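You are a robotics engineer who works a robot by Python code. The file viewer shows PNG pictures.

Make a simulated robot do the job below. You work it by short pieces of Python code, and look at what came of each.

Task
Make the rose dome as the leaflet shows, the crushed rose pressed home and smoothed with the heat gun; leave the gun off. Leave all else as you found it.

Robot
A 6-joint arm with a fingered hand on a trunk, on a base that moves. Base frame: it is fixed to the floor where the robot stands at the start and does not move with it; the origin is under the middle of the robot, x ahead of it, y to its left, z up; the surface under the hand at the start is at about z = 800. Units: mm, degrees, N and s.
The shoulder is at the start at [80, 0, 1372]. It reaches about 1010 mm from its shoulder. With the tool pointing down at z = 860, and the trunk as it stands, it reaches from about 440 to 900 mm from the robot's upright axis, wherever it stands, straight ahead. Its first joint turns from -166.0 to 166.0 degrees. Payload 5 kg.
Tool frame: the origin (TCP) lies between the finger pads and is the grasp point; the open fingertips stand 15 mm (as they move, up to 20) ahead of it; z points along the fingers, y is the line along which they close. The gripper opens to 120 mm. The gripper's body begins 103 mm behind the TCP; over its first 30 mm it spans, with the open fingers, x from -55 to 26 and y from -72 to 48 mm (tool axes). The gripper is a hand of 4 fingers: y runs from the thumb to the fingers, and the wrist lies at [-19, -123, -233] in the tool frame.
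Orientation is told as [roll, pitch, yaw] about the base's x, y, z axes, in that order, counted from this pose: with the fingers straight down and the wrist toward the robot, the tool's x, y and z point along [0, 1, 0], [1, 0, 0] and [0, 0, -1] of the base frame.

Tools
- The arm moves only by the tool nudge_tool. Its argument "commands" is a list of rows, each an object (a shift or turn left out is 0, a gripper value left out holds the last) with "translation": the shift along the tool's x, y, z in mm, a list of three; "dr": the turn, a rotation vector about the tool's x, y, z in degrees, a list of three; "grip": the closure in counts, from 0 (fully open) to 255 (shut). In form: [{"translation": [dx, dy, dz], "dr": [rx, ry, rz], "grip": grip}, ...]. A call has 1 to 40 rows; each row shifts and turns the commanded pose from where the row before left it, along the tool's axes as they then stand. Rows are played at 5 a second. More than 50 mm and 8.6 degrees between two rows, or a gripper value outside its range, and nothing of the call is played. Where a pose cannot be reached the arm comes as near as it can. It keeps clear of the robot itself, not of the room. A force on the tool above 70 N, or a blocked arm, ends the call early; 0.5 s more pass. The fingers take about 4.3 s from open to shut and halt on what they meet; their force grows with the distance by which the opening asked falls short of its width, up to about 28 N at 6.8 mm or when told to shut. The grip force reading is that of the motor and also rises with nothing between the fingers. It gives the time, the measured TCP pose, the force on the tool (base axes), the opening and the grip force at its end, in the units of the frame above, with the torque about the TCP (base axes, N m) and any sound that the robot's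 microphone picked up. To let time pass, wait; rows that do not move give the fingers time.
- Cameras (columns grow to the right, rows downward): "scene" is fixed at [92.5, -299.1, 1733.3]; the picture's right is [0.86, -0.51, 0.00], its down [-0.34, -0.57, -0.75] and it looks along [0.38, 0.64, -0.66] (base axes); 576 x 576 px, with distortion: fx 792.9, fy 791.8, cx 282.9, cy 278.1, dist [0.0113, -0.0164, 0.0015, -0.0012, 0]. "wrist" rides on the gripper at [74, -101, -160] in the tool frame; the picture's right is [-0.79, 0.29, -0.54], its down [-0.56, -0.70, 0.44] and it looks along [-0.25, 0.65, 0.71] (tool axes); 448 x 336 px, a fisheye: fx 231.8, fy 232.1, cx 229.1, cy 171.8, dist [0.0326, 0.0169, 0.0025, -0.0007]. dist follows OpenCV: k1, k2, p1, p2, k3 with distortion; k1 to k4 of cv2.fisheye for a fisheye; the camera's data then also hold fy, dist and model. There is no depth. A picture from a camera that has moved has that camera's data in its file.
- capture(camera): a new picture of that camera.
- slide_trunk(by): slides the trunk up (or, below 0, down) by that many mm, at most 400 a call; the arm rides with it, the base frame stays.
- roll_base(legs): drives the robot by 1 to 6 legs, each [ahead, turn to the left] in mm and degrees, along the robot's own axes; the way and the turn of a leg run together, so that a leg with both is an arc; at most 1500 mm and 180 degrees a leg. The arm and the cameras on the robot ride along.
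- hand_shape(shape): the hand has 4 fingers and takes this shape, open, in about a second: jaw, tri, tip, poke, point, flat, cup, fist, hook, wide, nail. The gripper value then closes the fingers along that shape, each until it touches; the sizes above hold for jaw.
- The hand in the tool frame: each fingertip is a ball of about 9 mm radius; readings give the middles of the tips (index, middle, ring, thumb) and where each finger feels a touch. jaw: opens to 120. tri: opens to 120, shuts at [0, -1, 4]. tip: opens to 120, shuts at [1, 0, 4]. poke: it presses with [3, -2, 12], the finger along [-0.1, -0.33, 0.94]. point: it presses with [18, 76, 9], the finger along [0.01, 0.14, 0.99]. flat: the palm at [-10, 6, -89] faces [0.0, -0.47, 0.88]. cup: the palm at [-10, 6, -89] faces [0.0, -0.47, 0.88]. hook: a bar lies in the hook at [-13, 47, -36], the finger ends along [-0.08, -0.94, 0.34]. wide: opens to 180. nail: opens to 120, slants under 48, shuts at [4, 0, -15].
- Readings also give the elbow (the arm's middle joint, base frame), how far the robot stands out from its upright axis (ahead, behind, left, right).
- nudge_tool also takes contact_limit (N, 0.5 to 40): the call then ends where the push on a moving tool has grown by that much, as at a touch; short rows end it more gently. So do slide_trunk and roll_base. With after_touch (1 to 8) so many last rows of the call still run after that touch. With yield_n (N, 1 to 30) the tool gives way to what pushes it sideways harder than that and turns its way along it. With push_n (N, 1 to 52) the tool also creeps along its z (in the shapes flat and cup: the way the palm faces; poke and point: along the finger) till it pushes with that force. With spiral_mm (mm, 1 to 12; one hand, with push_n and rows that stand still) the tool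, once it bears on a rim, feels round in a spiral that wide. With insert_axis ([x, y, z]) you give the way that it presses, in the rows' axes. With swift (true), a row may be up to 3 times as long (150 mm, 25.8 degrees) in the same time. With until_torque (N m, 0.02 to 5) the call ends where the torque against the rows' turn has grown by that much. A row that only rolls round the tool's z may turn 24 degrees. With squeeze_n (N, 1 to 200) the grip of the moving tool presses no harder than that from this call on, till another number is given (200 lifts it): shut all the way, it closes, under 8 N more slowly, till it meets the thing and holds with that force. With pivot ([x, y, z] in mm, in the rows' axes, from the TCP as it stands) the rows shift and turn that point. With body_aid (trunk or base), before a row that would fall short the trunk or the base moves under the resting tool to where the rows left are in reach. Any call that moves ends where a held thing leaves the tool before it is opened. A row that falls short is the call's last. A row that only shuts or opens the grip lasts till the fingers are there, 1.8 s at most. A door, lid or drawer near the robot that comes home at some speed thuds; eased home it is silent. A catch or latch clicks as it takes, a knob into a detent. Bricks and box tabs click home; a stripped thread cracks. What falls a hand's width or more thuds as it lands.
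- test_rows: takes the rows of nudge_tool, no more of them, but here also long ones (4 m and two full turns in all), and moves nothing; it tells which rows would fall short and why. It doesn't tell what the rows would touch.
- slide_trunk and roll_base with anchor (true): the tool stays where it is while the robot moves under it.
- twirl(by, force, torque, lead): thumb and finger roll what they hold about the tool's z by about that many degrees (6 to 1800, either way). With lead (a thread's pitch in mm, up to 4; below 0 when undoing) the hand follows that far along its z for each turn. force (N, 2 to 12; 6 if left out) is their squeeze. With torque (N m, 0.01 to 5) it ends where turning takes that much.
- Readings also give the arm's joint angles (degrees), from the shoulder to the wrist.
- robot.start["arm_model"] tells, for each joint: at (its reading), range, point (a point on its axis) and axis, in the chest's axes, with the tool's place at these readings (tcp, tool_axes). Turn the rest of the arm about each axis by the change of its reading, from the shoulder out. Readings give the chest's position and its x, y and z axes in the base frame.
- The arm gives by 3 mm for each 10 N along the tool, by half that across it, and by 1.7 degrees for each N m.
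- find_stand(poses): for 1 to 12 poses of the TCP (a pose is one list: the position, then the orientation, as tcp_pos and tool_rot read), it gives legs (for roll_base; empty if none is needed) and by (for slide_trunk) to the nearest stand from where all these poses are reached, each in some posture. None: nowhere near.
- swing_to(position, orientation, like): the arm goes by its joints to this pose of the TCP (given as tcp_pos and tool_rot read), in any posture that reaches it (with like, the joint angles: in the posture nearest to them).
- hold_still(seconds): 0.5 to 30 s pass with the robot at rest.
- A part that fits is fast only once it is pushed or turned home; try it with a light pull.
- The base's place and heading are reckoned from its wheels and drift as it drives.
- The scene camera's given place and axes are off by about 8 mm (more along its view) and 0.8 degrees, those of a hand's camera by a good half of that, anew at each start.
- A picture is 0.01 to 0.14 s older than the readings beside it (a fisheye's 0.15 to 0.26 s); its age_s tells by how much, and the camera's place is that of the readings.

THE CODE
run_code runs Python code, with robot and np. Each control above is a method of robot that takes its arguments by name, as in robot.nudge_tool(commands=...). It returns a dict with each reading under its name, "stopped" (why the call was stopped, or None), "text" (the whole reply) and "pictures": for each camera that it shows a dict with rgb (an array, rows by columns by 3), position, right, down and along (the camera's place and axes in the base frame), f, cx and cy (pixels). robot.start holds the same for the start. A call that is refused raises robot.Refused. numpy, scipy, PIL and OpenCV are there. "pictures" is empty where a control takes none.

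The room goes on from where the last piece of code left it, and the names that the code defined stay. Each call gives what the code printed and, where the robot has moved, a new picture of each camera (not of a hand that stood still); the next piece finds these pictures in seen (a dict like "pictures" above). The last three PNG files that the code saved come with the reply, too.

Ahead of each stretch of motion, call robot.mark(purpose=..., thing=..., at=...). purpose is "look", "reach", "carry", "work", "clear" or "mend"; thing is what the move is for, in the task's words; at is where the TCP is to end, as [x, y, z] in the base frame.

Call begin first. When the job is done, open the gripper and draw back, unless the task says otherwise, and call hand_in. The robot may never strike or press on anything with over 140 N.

Request:
begin()

```text
The code runs in /workdir/runs/start0.
time_s: 0.0
tcp_pos: [558.0, 210.3, 1058.3]
tool_rot: [-0.1, -0.2, -0.1]
force: [-0.5, -0.5, 0.2]
wrist_torque: [0.01, 0.0, 0.01]
finger_gap: 119.5
grip_force: 0.0
shape: jaw
fingertips: [[8.0, 67.5, 4.0], [-14.2, 68.8, 4.7], [-35.0, 69.4, -0.4], [-0.1, -69.2, 1.7]]
joint angles: [-28.2, 23.7, 0.0, 126.4, -18.3, -115.2, 15.1]
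elbow: [253.6, 95.6, 1014.1]
trunk travel left (down, up): [-651.0, 189.0]
robot x, y, heading: [-1.6, 3.9, 0.0]
stands out: [650.0, 296.0, 338.0, 338.0]
chest position: [-0.9, -0.4, 1370.0]
chest axes: [[1.0, 0.0, -0.0001], [0.0, 1.0, -0.0001], [0.0001, 0.0001, 1.0]]
at 0 s; pictures: scene, wrist
```

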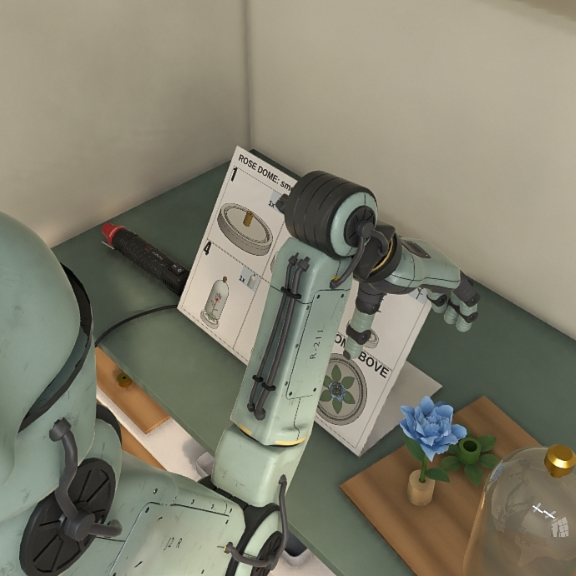

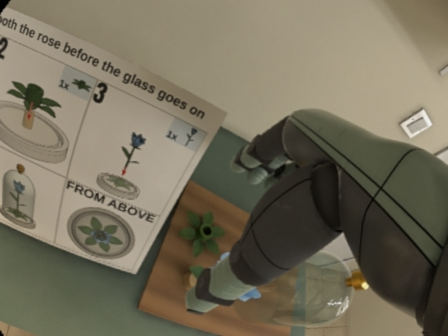

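```python
from PIL import Image
import cv2, json
s=robot.start
print(s.keys())
for k,v in s.items():
    if k not in('pictures',): print(k,v)
for c,p in s['pictures'].items():
    print(c,{k:v for k,v in p.items() if k!='rgb'})
def save(p,name,box=None,sc=2):
    im=Image.fromarray(p['rgb'] if isinstance(p,dict) else p)
    if box: im=im.crop(box)
    im=im.resize((int(im.width*sc),int(im.height*sc)),Image.LANCZOS)
    im.save(name)
P0=s['pictures']
save(P0['scene'],'a.png',sc=2)
save(P0['wrist'],'b.png',sc=3)
```

```text
dict_keys(['stopped', 'text', 'time_s', 'tcp_pos', 'tool_rot', 'force', 'wrist_torque', 'finger_gap', 'grip_force', 'shape', 'fingertips', 'joint angles', 'elbow', 'trunk travel left (down, up)', 'robot x, y, heading', 'stands out', 'chest position', 'chest axes', 'pictures', 'arm_model'])
stopped None
text time_s: 0.0
tcp_pos: [558.0, 210.3, 1058.3]
tool_rot: [-0.1, -0.2, -0.1]
force: [-0.5, -0.5, 0.2]
wrist_torque: [0.01, 0.0, 0.01]
finger_gap: 119.5
grip_force: 0.0
shape: jaw
fingertips: [[8.0, 67.5, 4.0], [-14.2, 68.8, 4.7], [-35.0, 69.4, -0.4], [-0.1, -69.2, 1.7]]
joint angles: [-28.2, 23.7, 0.0, 126.4, -18.3, -115.2, 15.1]
elbow: [253.6, 95.6, 1014.1]
trunk travel left (down, up): [-651.0, 189.0]
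robot x, y, heading: [-1.6, 3.9, 0.0]
stands out: [650.0, 296.0, 338.0, 338.0]
chest position: [-0.9, -0.4, 1370.0]
chest axes: [[1.0, 0.0, -0.0001], [0.0, 1.0, -0.0001], [0.0001, 0.0001, 1.0]]
time_s 0.0
tcp_pos [558.0, 210.3, 1058.3]
tool_rot [-0.1, -0.2, -0.1]
force [-0.5, -0.5, 0.2]
wrist_torque [0.01, 0.0, 0.01]
finger_gap 119.5
grip_force 0.0
shape jaw
fingertips [[8.0, 67.5, 4.0], [-14.2, 68.8, 4.7], [-35.0, 69.4, -0.4], [-0.1, -69.2, 1.7]]
joint angles [-28.2, 23.7, 0.0, 126.4, -18.3, -115.2, 15.1]
elbow [253.6, 95.6, 1014.1]
trunk travel left (down, up) [-651.0, 189.0]
robot x, y, heading [-1.6, 3.9, 0.0]
stands out [650.0, 296.0, 338.0, 338.0]
chest position [-0.9, -0.4, 1370.0]
chest axes [[1.0, 0.0, -0.0001], [0.0, 1.0, -0.0001], [0.0001, 0.0001, 1.0]]
arm_model {'at': [-28.17, 23.65, 0.0, 126.41, -18.3, -115.17, 15.12], 'range': [[-164.0, 164.0], [-66.0, 124.0], [0.0, 0.0], [2.0, 147.0], [-164.0, 164.0], [-115.0, 115.0], [-172.0, 172.0]], 'point': [[79.9, -0.1, 105.1], [79.9, -0.1, 0.1], [123.1, 23.0, -111.8], [255.2, 93.8, -357.3], [332.6, 135.2, -282.4], [434.2, 189.7, -82.1], [476.5, 189.7, -137.9]], 'axis': [[0.0001, 0.0001, -1.0], [0.4721, -0.8815, 0.0], [0.0, 0.0, 0.0], [0.4721, -0.8815, 0.0], [0.4399, 0.2356, 0.8666], [0.2084, -0.9654, 0.1566], [0.6036, 0.0009, -0.7973]], 'slides': [False, False, False, False, False, False, False], 'tcp': [557.7, 209.4, -314.8], 'tool_axes': [[-0.0005, 1.0, 0.0008], [1.0, 0.0005, 0.0022], [0.0022, 0.0008, -1.0]]}
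scene {'position': array([  92.5, -299.1, 1733.3]), 'right': array([ 0.862 , -0.5069,  0.    ]), 'down': array([-0.3368, -0.5727, -0.7474]), 'along': array([ 0.3789,  0.6442, -0.6644]), 'f': 792.9, 'cx': 282.9, 'cy': 278.1, 'fy': 791.8, 'dist': array([ 0.0113, -0.0164,  0.0015, -0.0012,  0.    ]), 'model': 'radial', 'age_s': 0.067}
wrist {'position': array([ 456.6,  284.5, 1217.2]), 'right': array([ 0.2876, -0.7888,  0.5431]), 'down': array([-0.6999, -0.5602, -0.4431]), 'along': array([ 0.6538, -0.2526, -0.7133]), 'f': 231.8, 'cx': 229.1, 'cy': 171.8, 'fy': 232.1, 'dist': array([ 0.0326,  0.0169,  0.0025, -0.0007]), 'model': 'fisheye', 'age_s': 0.181}
at 0 s; pictures: a.png, b.png
```

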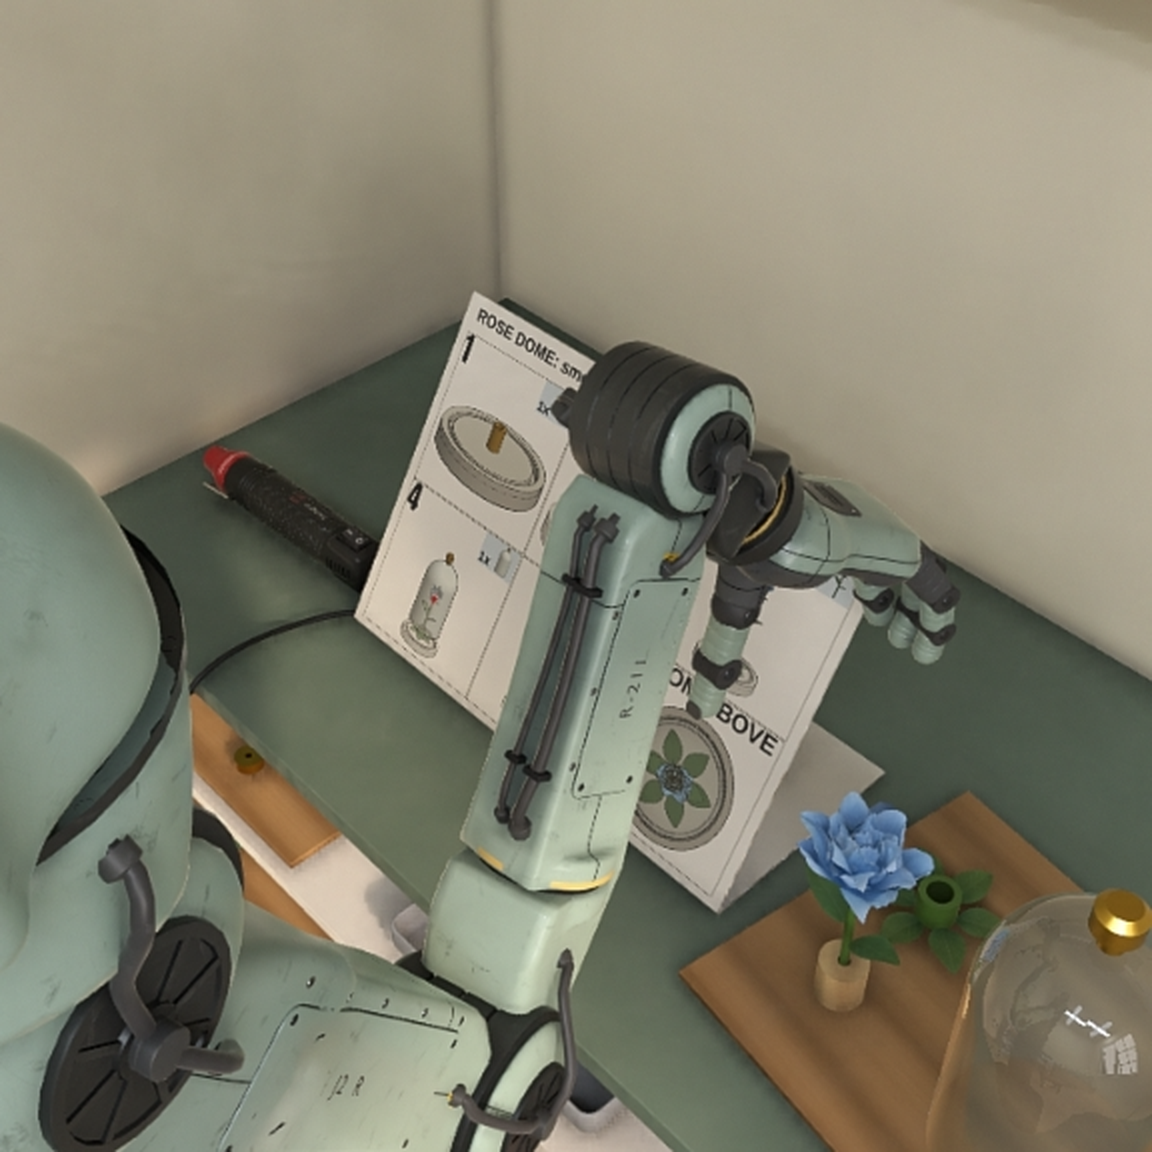

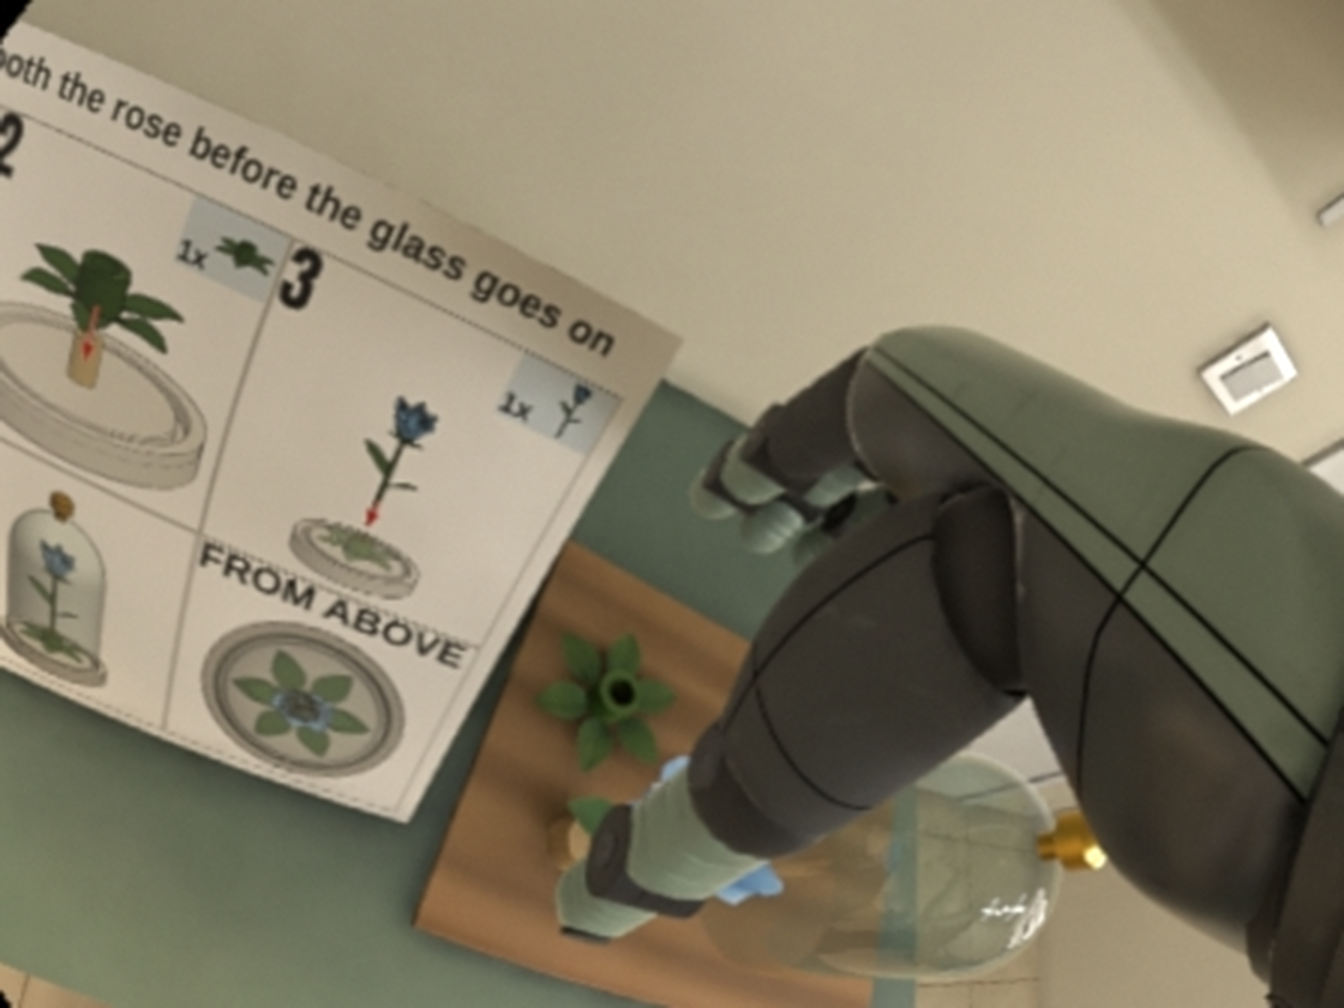

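```python
from scipy.spatial.transform import Rotation as Rot
def ray(p,u,v):
    K=np.array([[p['f'],0,p['cx']],[0,p.get('fy',p['f']),p['cy']],[0,0,1.]])
    pt=np.array([[[u,v]]],float)
    if p['model']=='fisheye':
        xd=(u-p['cx'])/p['f']; yd=(v-p['cy'])/p['fy']; td=np.hypot(xd,yd); k=p['dist']; t=td
        for _ in range(30): t=td/(1+k[0]*t**2+k[1]*t**4+k[2]*t**6+k[3]*t**8)
        d=np.array([np.sin(t)*xd/td,np.sin(t)*yd/td,np.cos(t)])
    else:
        x,y=cv2.undistortPoints(pt,K,np.array(p['dist']))[0,0]; d=np.array([x,y,1.])
    w=d[0]*p['right']+d[1]*p['down']+d[2]*p['along']
    return np.array(p['position'],float),w/np.linalg.norm(w)
def onz(p,u,v,z):
    o,d=ray(p,u,v); return o+d*(z-o[2])/d[2]
def proj(p,X):
    X=np.atleast_2d(np.array(X,float))-p['position']
    c=np.stack([X@p['right'],X@p['down'],X@p['along']],1)
    k=p['dist']
    if p['model']=='fisheye':
        r=np.hypot(c[:,0],c[:,1]); t=np.arctan2(r,c[:,2]); td=t*(1+k[0]*t**2+k[1]*t**4+k[2]*t**6+k[3]*t**8)
        return np.stack([p['cx']+p['f']*td*c[:,0]/r,p['cy']+p['fy']*td*c[:,1]/r],1)
    K=np.array([[p['f'],0,p['cx']],[0,p['fy'],p['cy']],[0,0,1.]])
    return cv2.projectPoints(c,np.zeros(3),np.zeros(3),K,np.array(k))[0][:,0]
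def tri(*obs):
    A=np.zeros((3,3));b=np.zeros(3);rs=[]
    for p,u,v in obs:
        o,d=ray(p,u,v);M=np.eye(3)-np.outer(d,d);A+=M;b+=M@o;rs.append((o,M))
    X=np.linalg.solve(A,b)
    return X.round(1),[round(float(np.linalg.norm(M@(X-o))),1) for o,M in rs]
np.set_printoptions(precision=2,suppress=True)
S,W=P0['scene'],P0['wrist']
print('leaf top',tri((S,470,445),(W,207,230.5)))
print('knob',tri((S,560,458),(W,362,280)))
print('board corner',tri((S,340,486),(W,138.5,307)))
print('board corner2',tri((S,484,396),(W,190,180)))
print('leaflet bottom right',tri((S,359,456),(W,136,274)))
print('holder',tri((S,421,495),(W,189,281)))
for n,(u,v) in dict(guntip=(106,230),gunend=(185,283),tablefront=(98,347),tablefront2=(340,574),knob=(124,379),leafl=(178,308),corner=(250,150),tleft=(52,247),tback=(575,340)).items(): print(n,onz(S,u,v,800))
save(S,'a.png',(70,190,260,450),5)
save(S,'b.png',(380,370,576,576),5)
save(S,'c.png',(170,140,320,360),5)
```

```text
leaf top (array([652.2, 144. , 832.1]), [1.0, 1.0])
knob (array([ 585.2,  -23.8, 1053. ]), [0.1, 0.1])
board corner (array([471.9, 194.9, 805.4]), [1.0, 1.0])
board corner2 (array([746.5, 215.4, 806.6]), [0.1, 0.1])
leaflet bottom right (array([521.4, 222.6, 804.8]), [1.9, 1.9])
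holder (array([556.4, 128.4, 804.3]), [3.1, 3.1])
guntip [405.04 895.02 800.  ]
gunend [469.81 681.93 800.  ]
tablefront [283.2  612.72 800.  ]
tablefront2 [404.76  91.14 800.  ]
knob [293.59 527.7  800.  ]
leafl [432.42 630.19 800.  ]
corner [ 775.45 1002.51  800.  ]
tleft [300.59 897.44 800.  ]
tback [958.03 234.13 800.  ]
at 0 s; pictures: a.png, b.png, c.png
```

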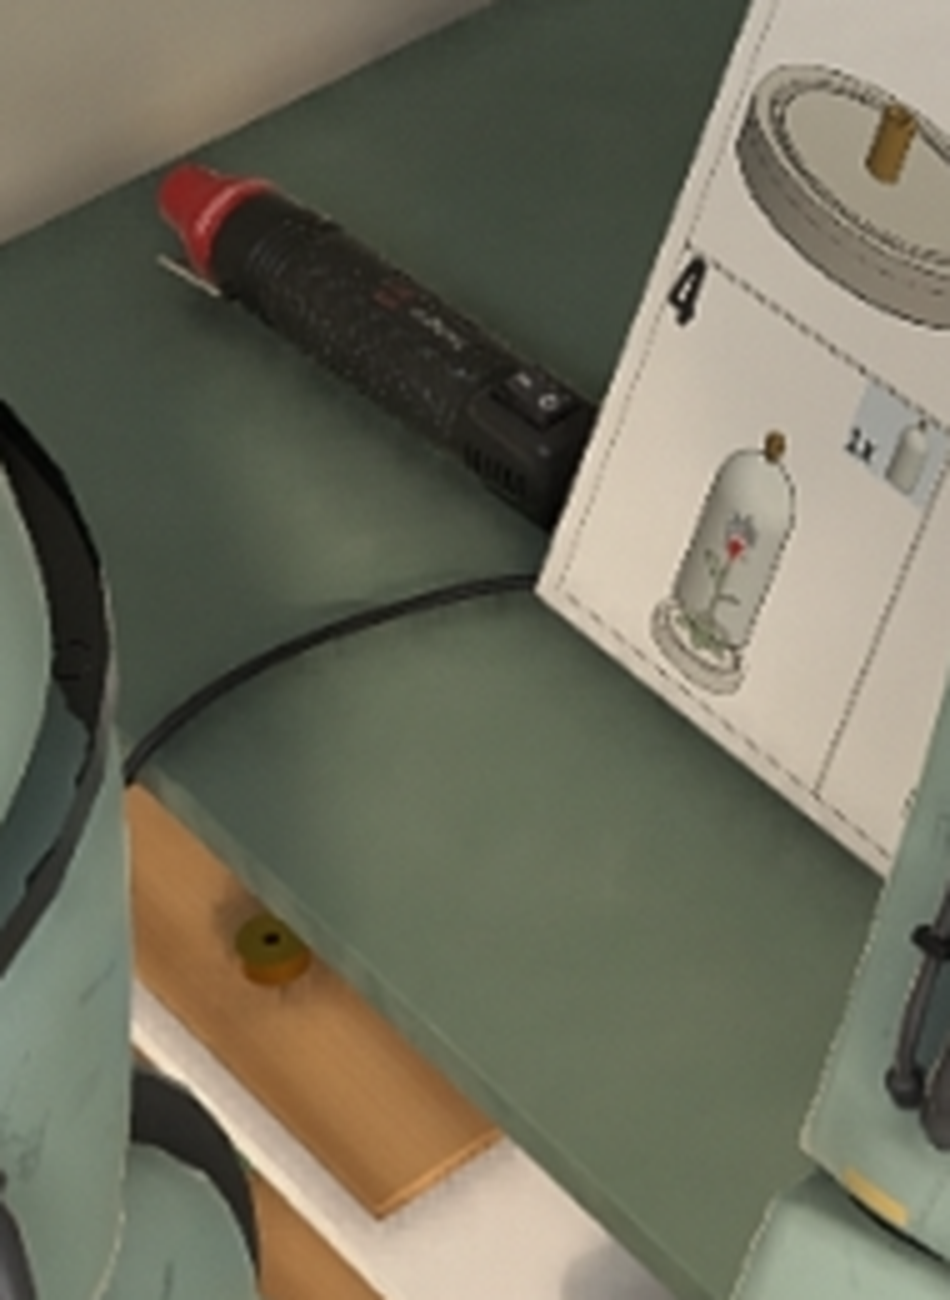

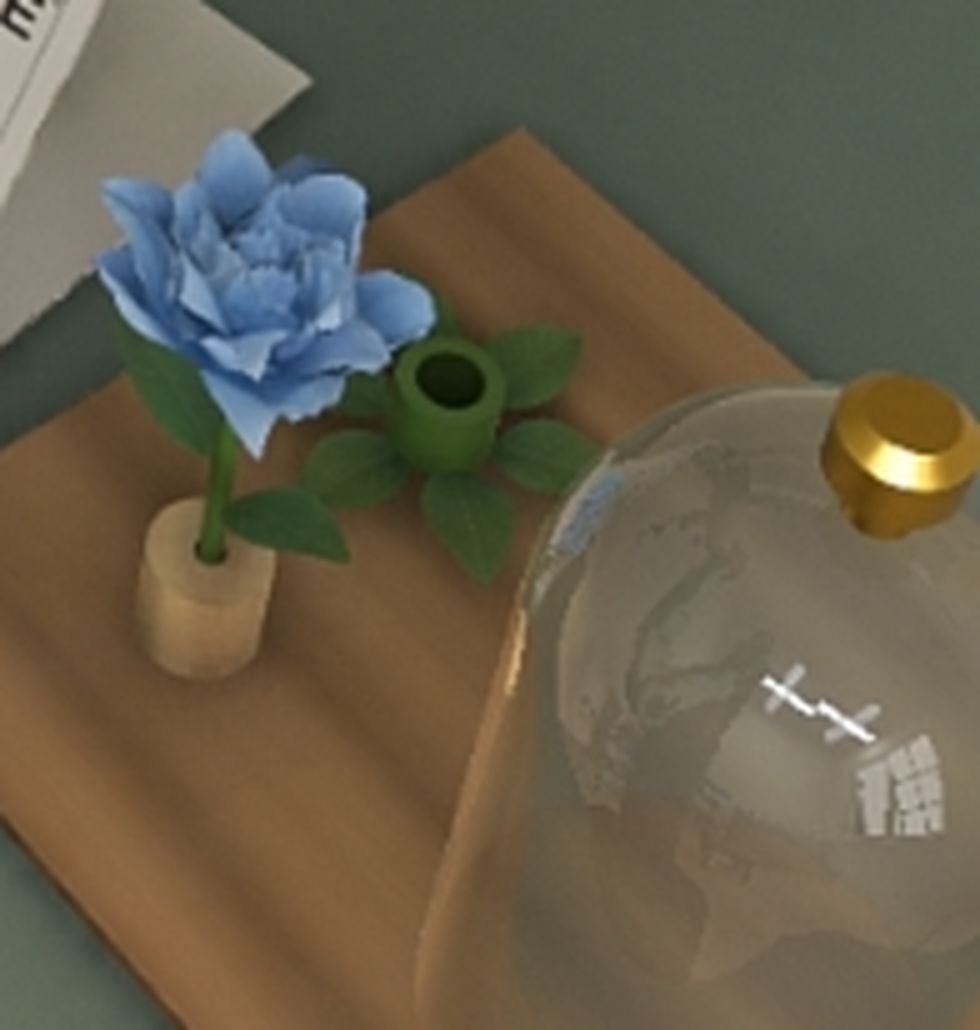

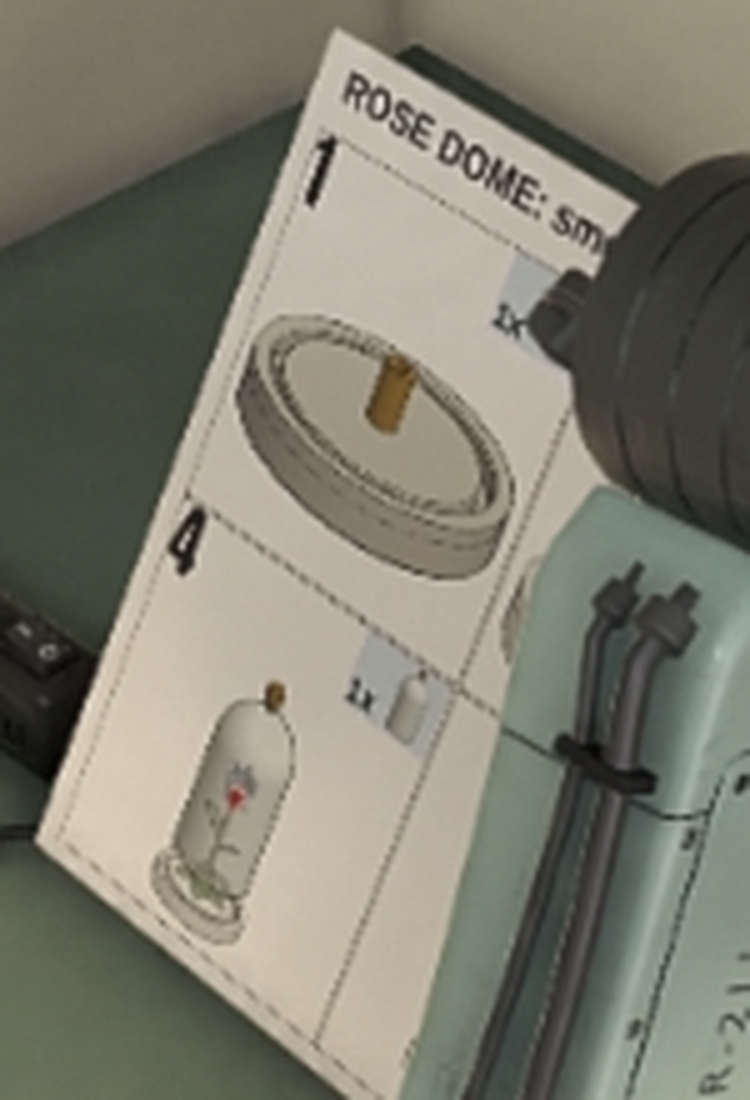

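```python
def ortho(p,z,xr,yr,res=1.5,name=None,grid=100):
    xs=np.arange(xr[1],xr[0],-res); ys=np.arange(yr[1],yr[0],-res)
    X,Y=np.meshgrid(xs,ys,indexing='ij')
    pts=np.stack([X.ravel(),Y.ravel(),np.full(X.size,z)],1)
    uv=proj(p,pts).reshape(X.shape+(2,)).astype(np.float32)
    if p['model']!='fisheye':
        d=(pts-p['position']); c=(d@p['along'])/np.linalg.norm(d,axis=1); uv[(c<0.8).reshape(X.shape)]=-10
    im=cv2.remap(p['rgb'],uv[...,0],uv[...,1],cv2.INTER_CUBIC).copy()
    if grid:
      for x in range(int(np.ceil(xr[0]/grid)*grid),int(xr[1]),grid):
        for y in range(int(np.ceil(yr[0]/grid)*grid),int(yr[1]),grid):
            c=(int((yr[1]-y)/res),int((xr[1]-x)/res)); cv2.circle(im,c,2,(255,0,0),-1)
            cv2.putText(im,f'{x},{y}',(c[0]+2,c[1]-2),0,0.3,(255,255,0),1)
    if name: Image.fromarray(im).save(name)
    return im
ortho(S,800,(100,1100),(-500,1100),1.4,'a.png');ortho(W,800,(100,1100),(-500,1100),1.4,'b.png');
```

```text
at 0 s; pictures: a.png, b.png
```

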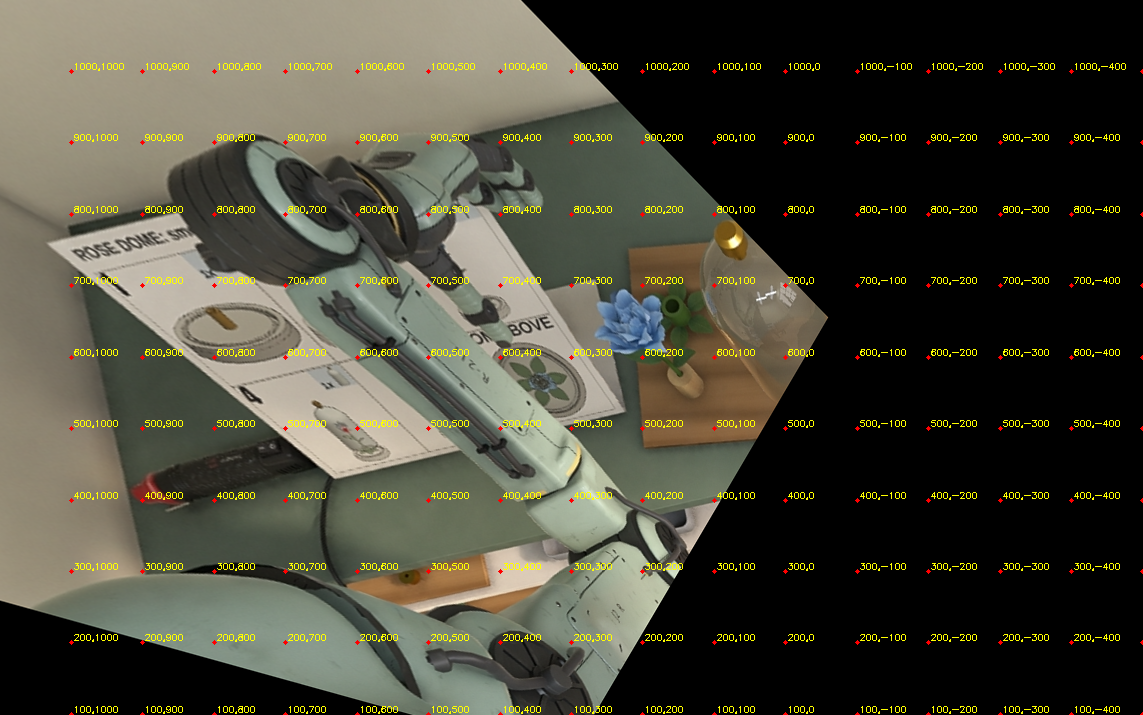

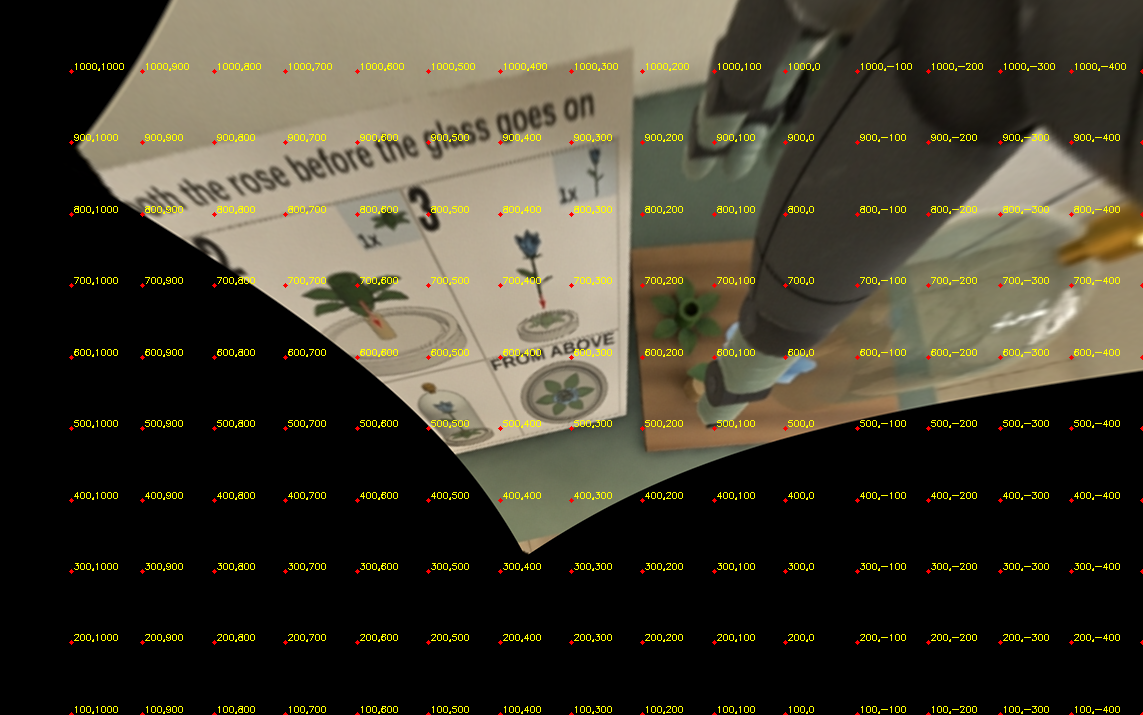

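```python
BL=onz(S,178,308,802);BR=onz(S,359,456,802);print(BL,BR,np.linalg.norm(BL-BR))
e=(BL-BR)/np.linalg.norm(BL-BR)
def onplane(p,u,v,P,n):
    o,d=ray(p,u,v);return o+d*((np.array(P)-o)@n)/(d@n)
TL=onplane(S,237,146,BL,e);TR=onplane(W,227,113,BR,e);print(TL,TR,np.linalg.norm(TL-BL))
print(onz(S,442,386,802))
R0=np.array([[0,1,0],[1,0,0],[0,0,-1.]]).T
def RM(rpy): return Rot.from_euler('xyz',rpy,degrees=True).as_matrix()@R0
def RPY(R): return Rot.from_matrix(R@R0.T).as_euler('xyz',degrees=True)
last=robot.start
def pose(r=None):
    r=r or last; return np.array(r['tcp_pos'],float),RM(r['tool_rot'])
p,R=pose()
camT=R.T@(W['position']-p);camR=R.T@np.stack([W['right'],W['down'],W['along']],1);print(camT,camR)
def rows_for(wps,start=None,step=40,ang=7.5):
    # wps: list of (pos,R,grip or None)
    p,R=start or pose(); rows=[]
    for w in wps:
        q=np.array(w[0],float); Q=w[1] if w[1] is not None else R; g=w[2] if len(w)>2 else None
        st=w[3] if len(w)>3 else step
        rv=Rot.from_matrix(R.T@Q).as_rotvec()
        n=int(max(1,np.ceil(np.linalg.norm(q-p)/st),np.ceil(np.degrees(np.linalg.norm(rv))/ang)))
        for i in range(n):
            Ri=R@Rot.from_rotvec(rv*i/n).as_matrix()
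            row={'translation':(Ri.T@(q-p)/n).tolist(),'dr':np.degrees(rv/n).tolist()}
            if g is not None: row['grip']=int(g)
            rows.append(row)
        p,R=q,Q
    return rows
def wcam(p,R):
    d=dict(W); M=R@camR; d.update(position=p+R@camT,right=M[:,0],down=M[:,1],along=M[:,2]); return d
import inspect
print([m for m in dir(robot) if not m.startswith('_')])
for pos,rpy in [([640,450,1200],[0,-10,30]),([660,420,1180],[0,0,40]),([620,380,1200],[0,-10,50]),([680,300,1180],[0,0,50])]:
    print(pos,rpy,robot.test_rows(commands=rows_for([(pos,RM(rpy))]))['text'])
```

```text
[431.69 628.2  802.  ] [524.58 223.67 802.  ] 415.0554073862734
[ 573.26  660.71 1059.81] [ 674.65  258.13 1058.93] 295.91558458217065
[707.58 265.61 802.  ]
[  73.74 -100.97 -159.38] [[-0.79 -0.56 -0.25]
 [ 0.29 -0.7   0.65]
 [-0.54  0.44  0.72]]
['Refused', 'start']
[640, 450, 1200] [0, -10, 30] every row is in reach
fingertips at the last pose, as now bent (base frame): [[694.0, 490.0, 1207.0], [706.0, 471.0, 1206.0], [716.0, 452.0, 1211.0], [581.0, 415.0, 1185.0]]
[660, 420, 1180] [0, 0, 40] every row is in reach
fingertips at the last pose, as now bent (base frame): [[706.0, 469.0, 1175.0], [721.0, 453.0, 1174.0], [735.0, 436.0, 1179.0], [607.0, 375.0, 1177.0]]
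[620, 380, 1200] [0, -10, 50] every row is in reach
fingertips at the last pose, as now bent (base frame): [[657.0, 436.0, 1207.0], [674.0, 423.0, 1206.0], [691.0, 408.0, 1211.0], [576.0, 327.0, 1185.0]]
[680, 300, 1180] [0, 0, 50] every row is in reach
fingertips at the last pose, as now bent (base frame): [[717.0, 356.0, 1175.0], [735.0, 343.0, 1174.0], [752.0, 329.0, 1179.0], [636.0, 246.0, 1176.0]]
at 0 s; pictures: scene, wrist
```

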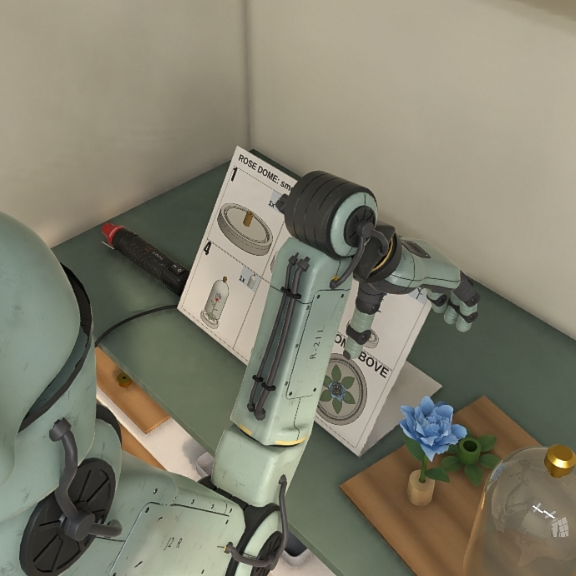

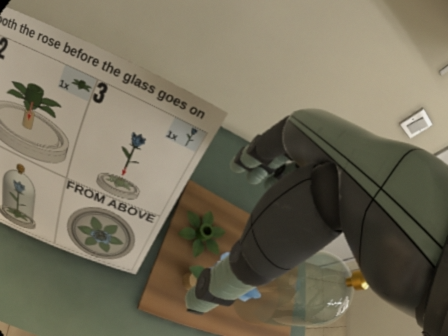

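```python
pts=[(830,300,800),(800,450,800),(750,650,800),(600,800,800),(420,850,830),(450,680,830),(850,-50,800),(652,144,830),(556,128,950)]
for pos,rpy in [([740,330,1150],[0,0,20]),([740,380,1150],[0,0,45]),([720,420,1160],[0,0,60]),([720,450,1160],[0,0,80]),([720,420,1160],[0,10,60])]:
    c=wcam(np.array(pos,float),RM(rpy))
    print(pos,rpy,c['position'],robot.test_rows(commands=rows_for([(pos,RM(rpy))]))['text'][:200]);print(proj(c,pts).round().tolist())
```

```text
[740, 330, 1150] [0, 0, 20] [ 619.89  364.76 1309.38] every row is in reach
fingertips at the last pose, as now bent (base frame): [[801.0, 360.0, 1144.0], [809.0, 340.0, 1143.0], [817.0, 319.0, 1148.0], [675.0, 306.0, 1146.0]]
[[177.0, 248.0], [126.0, 205.0], [62.0, 148.0], [-19.0, 128.0], [-100.0, 139.0], [-70.0, 198.0], [272.0, 333.0], [179.0, 356.0], [176.0, 425.0]]
[740, 380, 1150] [0, 0, 45] [ 616.46  360.75 1309.38] every row is in reach
fingertips at the last pose, as now bent (base frame): [[782.0, 433.0, 1145.0], [798.0, 418.0, 1144.0], [814.0, 403.0, 1149.0], [691.0, 330.0, 1147.0]]
[[189.0, 286.0], [156.0, 227.0], [118.0, 153.0], [56.0, 107.0], [-13.0, 86.0], [-11.0, 145.0], [249.0, 405.0], [145.0, 388.0], [110.0, 453.0]]
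[720, 420, 1160] [0, 0, 60] [ 605.65  369.43 1319.38] every row is in reach
fingertips at the last pose, as now bent (base frame): [[746.0, 482.0, 1155.0], [766.0, 472.0, 1154.0], [785.0, 461.0, 1159.0], [685.0, 359.0, 1157.0]]
[[192.0, 314.0], [173.0, 251.0], [151.0, 172.0], [101.0, 115.0], [42.0, 81.0], [32.0, 136.0], [221.0, 445.0], [123.0, 402.0], [71.0, 456.0]]
[720, 450, 1160] [0, 0, 80] [ 629.84  363.37 1319.38] every row is in reach
fingertips at the last pose, as now bent (base frame): [[723.0, 518.0, 1155.0], [745.0, 515.0, 1154.0], [767.0, 511.0, 1159.0], [708.0, 381.0, 1156.0]]
[[171.0, 343.0], [173.0, 275.0], [175.0, 193.0], [144.0, 127.0], [100.0, 81.0], [76.0, 125.0], [151.0, 489.0], [67.0, 403.0], [-11.0, 429.0]]
[720, 420, 1160] [0, 10, 60] [ 620.25  394.72 1334.49] every row is in reach
fingertips at the last pose, as now bent (base frame): [[746.0, 481.0, 1143.0], [765.0, 470.0, 1142.0], [784.0, 460.0, 1147.0], [685.0, 360.0, 1168.0]]
[[200.0, 289.0], [186.0, 228.0], [167.0, 148.0], [117.0, 91.0], [57.0, 60.0], [49.0, 115.0], [218.0, 412.0], [131.0, 368.0], [81.0, 414.0]]
at 0 s; pictures: scene, wrist
```

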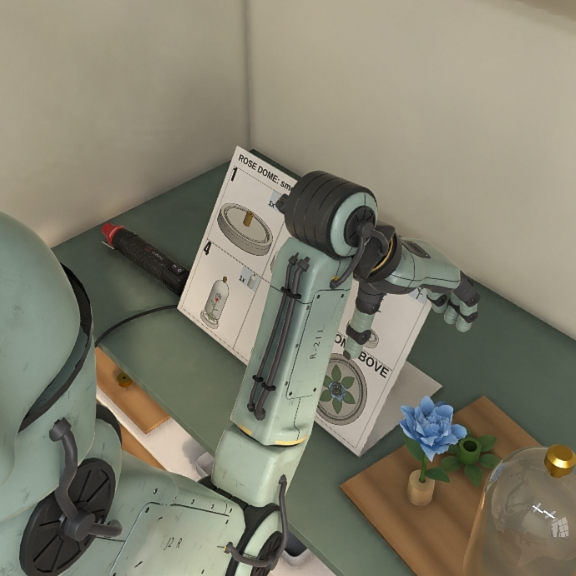

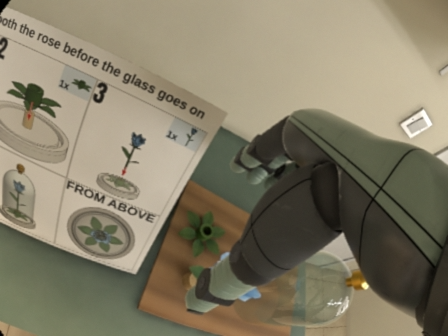

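```python
def brief(r):
    print({k:r[k] for k in r if k not in('text','pictures','arm_model','chest axes','stands out')})
def go(wps,step=40,ang=7.5,check=True,quiet=False,**kw):
    global last
    rows=rows_for(wps,step=step,ang=ang)
    if check:
        t=robot.test_rows(commands=rows)['text']
        if not t.startswith('every row'):
            print('NOT MOVED',t); return None
    last=robot.nudge_tool(commands=rows,**kw)
    if not quiet: print(last['text'])
    return last
robot.mark(purpose='look',thing='base of the rose dome',at=[740,370,1150])
r=go([([585,225,1125],RM([0,-2,10])),([740,370,1150],RM([0,0,40]))])
P1={c:robot.capture(camera=c)['pictures'][c] for c in('scene','wrist')}
save(P1['wrist'],'a.png',sc=3);save(P1['scene'],'b.png',sc=2)
```

```text
NOT MOVED would fall short: row 1, 2 (row 1: joint 5 at its end (1 is at the shoulder); short by 26.0 mm and 3.0 degrees; another posture of the arm reaches the last pose; with body_aid the robot looks for a place from which the rows are in reach)
fingertips at the last pose, as now bent (base frame): [[786.0, 419.0, 1145.0], [801.0, 403.0, 1143.0], [815.0, 386.0, 1148.0], [687.0, 325.0, 1147.0]]
at 0 s; pictures: scene, wrist, a.png, b.png
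```

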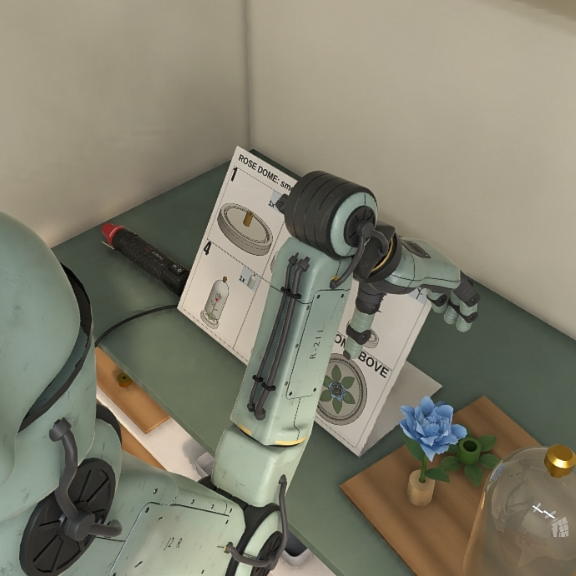

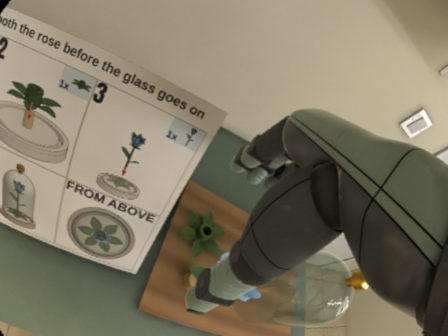

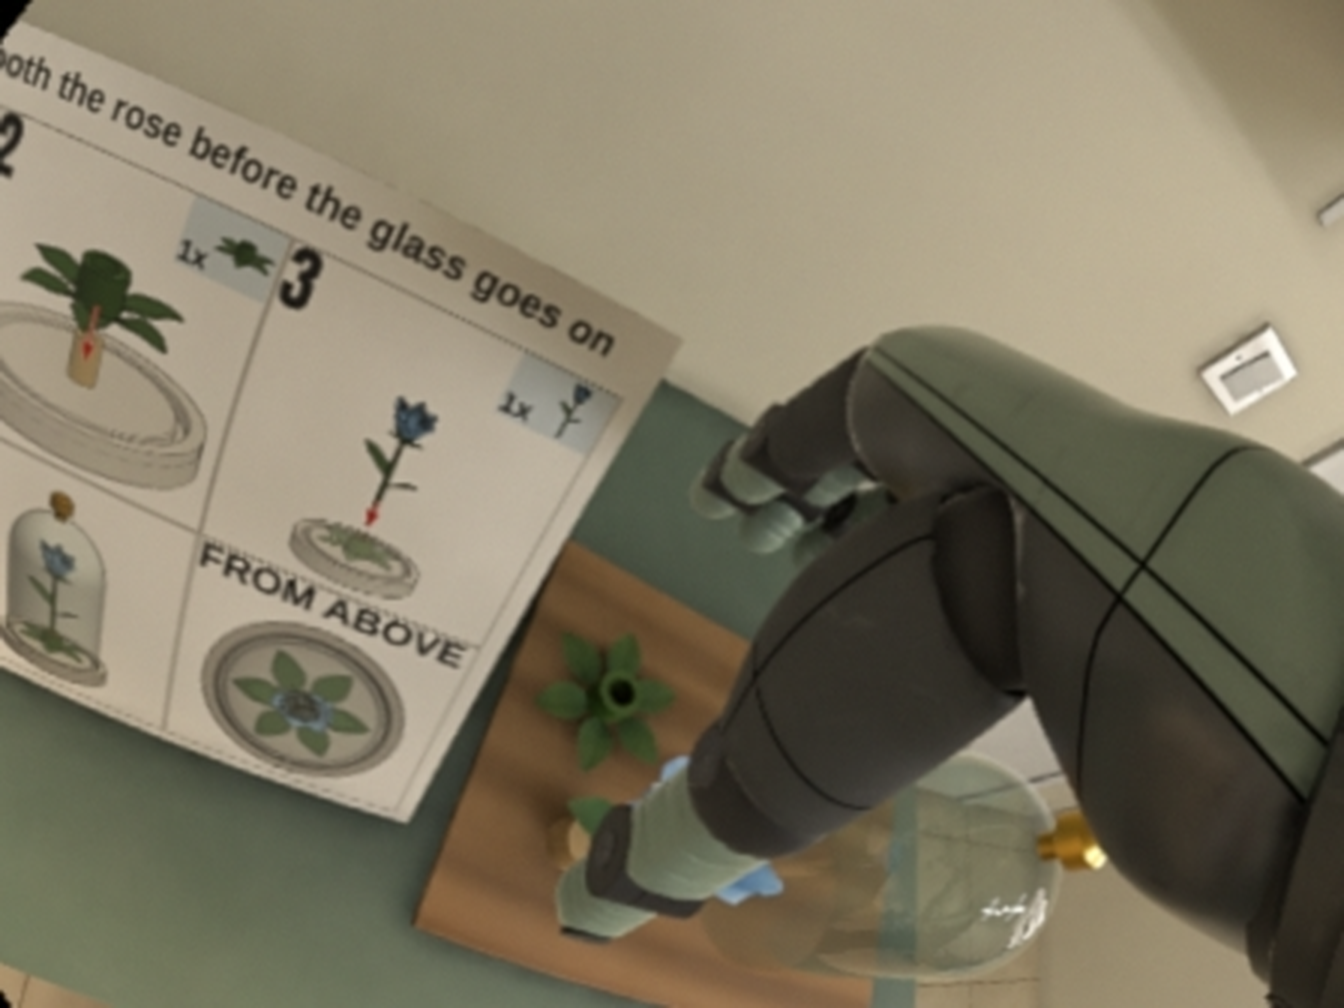

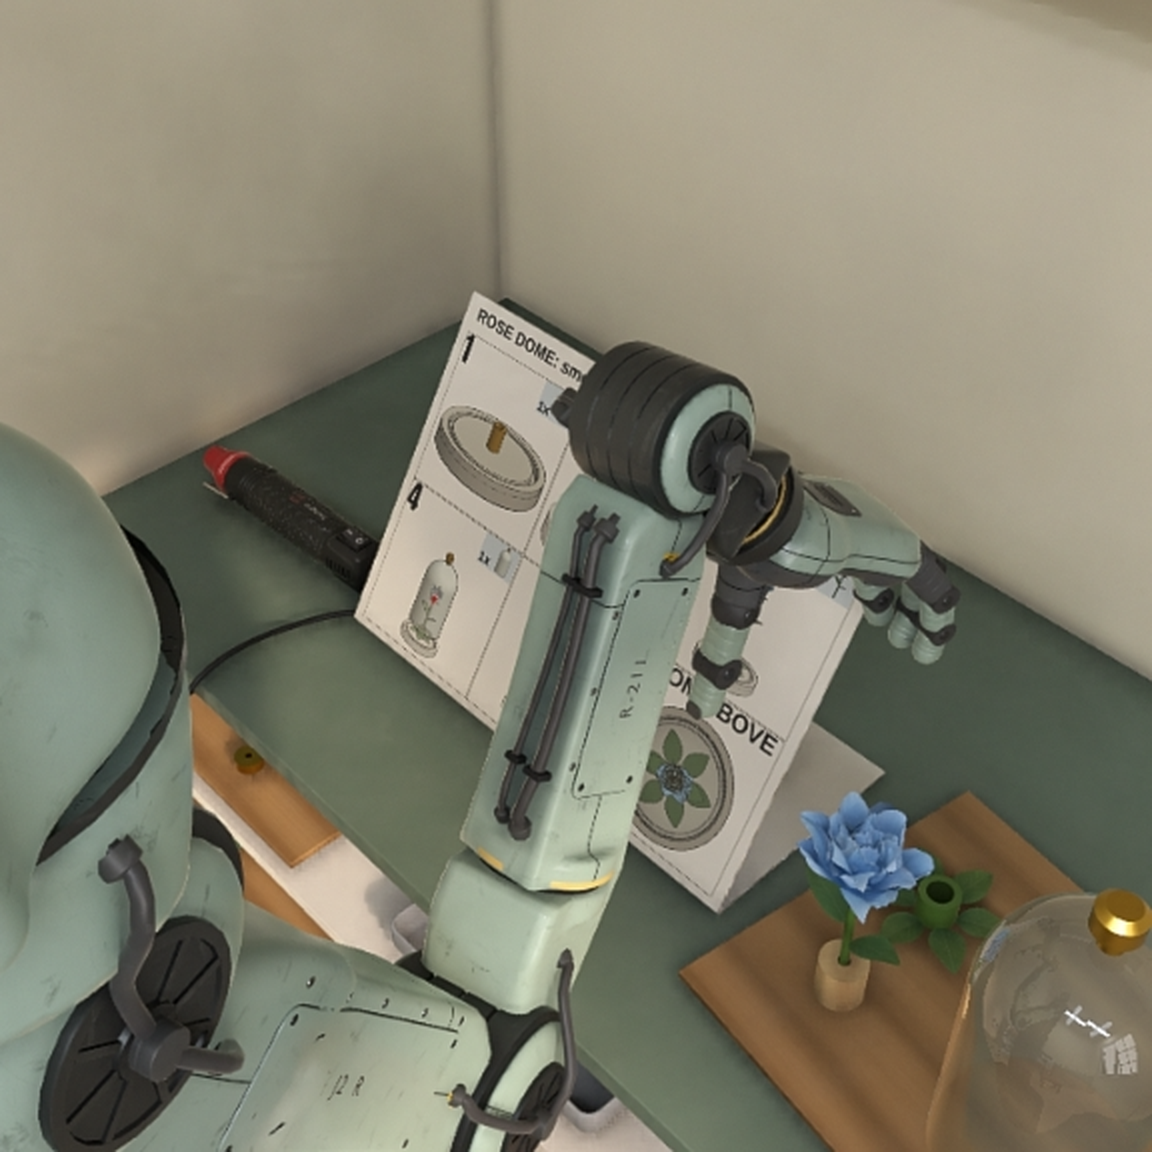

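```python
def cap(n=1):
    out={}
    for c in('scene','wrist'):
        ps=[robot.capture(camera=c)['pictures'][c] for _ in range(n)]
        d=dict(ps[-1]); d['rgb']=np.mean([q['rgb'].astype(float) for q in ps],0).round().astype(np.uint8); out[c]=d
    return out
robot.mark(purpose='look',thing='base of the rose dome',at=[558,210,1208])
last=robot.slide_trunk(by=150);print(last['text'])
P1=cap()
print(P1['scene']['position'])
save(P1['wrist'],'a.png',sc=3)
```

```text
time_s: 2.4
tcp_pos: [557.9, 209.2, 1206.3]
tool_rot: [-0.1, -0.2, -0.1]
force: [-1.1, 0.0, -0.2]
wrist_torque: [0.0, 0.02, 0.02]
finger_gap: 119.9
grip_force: 0.1
shape: jaw
fingertips: [[8.0, 67.5, 4.0], [-14.2, 68.8, 4.7], [-35.0, 69.4, -0.4], [-0.2, -70.3, 2.5]]
joint angles: [-28.2, 23.6, 0.0, 126.3, -18.3, -115.1, 15.1]
elbow: [254.8, 95.7, 1164.5]
trunk travel left (down, up): [-801.0, 39.0]
robot x, y, heading: [-1.6, 3.9, 0.0]
stands out: [650.0, 296.0, 338.0, 338.0]
chest position: [0.3, 0.8, 1521.4]
chest axes: [[1.0, 0.0, -0.0002], [0.0, 1.0, -0.0001], [0.0002, 0.0001, 1.0]]
[  92.5 -299.1 1733.3]
at 2 s; pictures: scene, wrist, a.png
```

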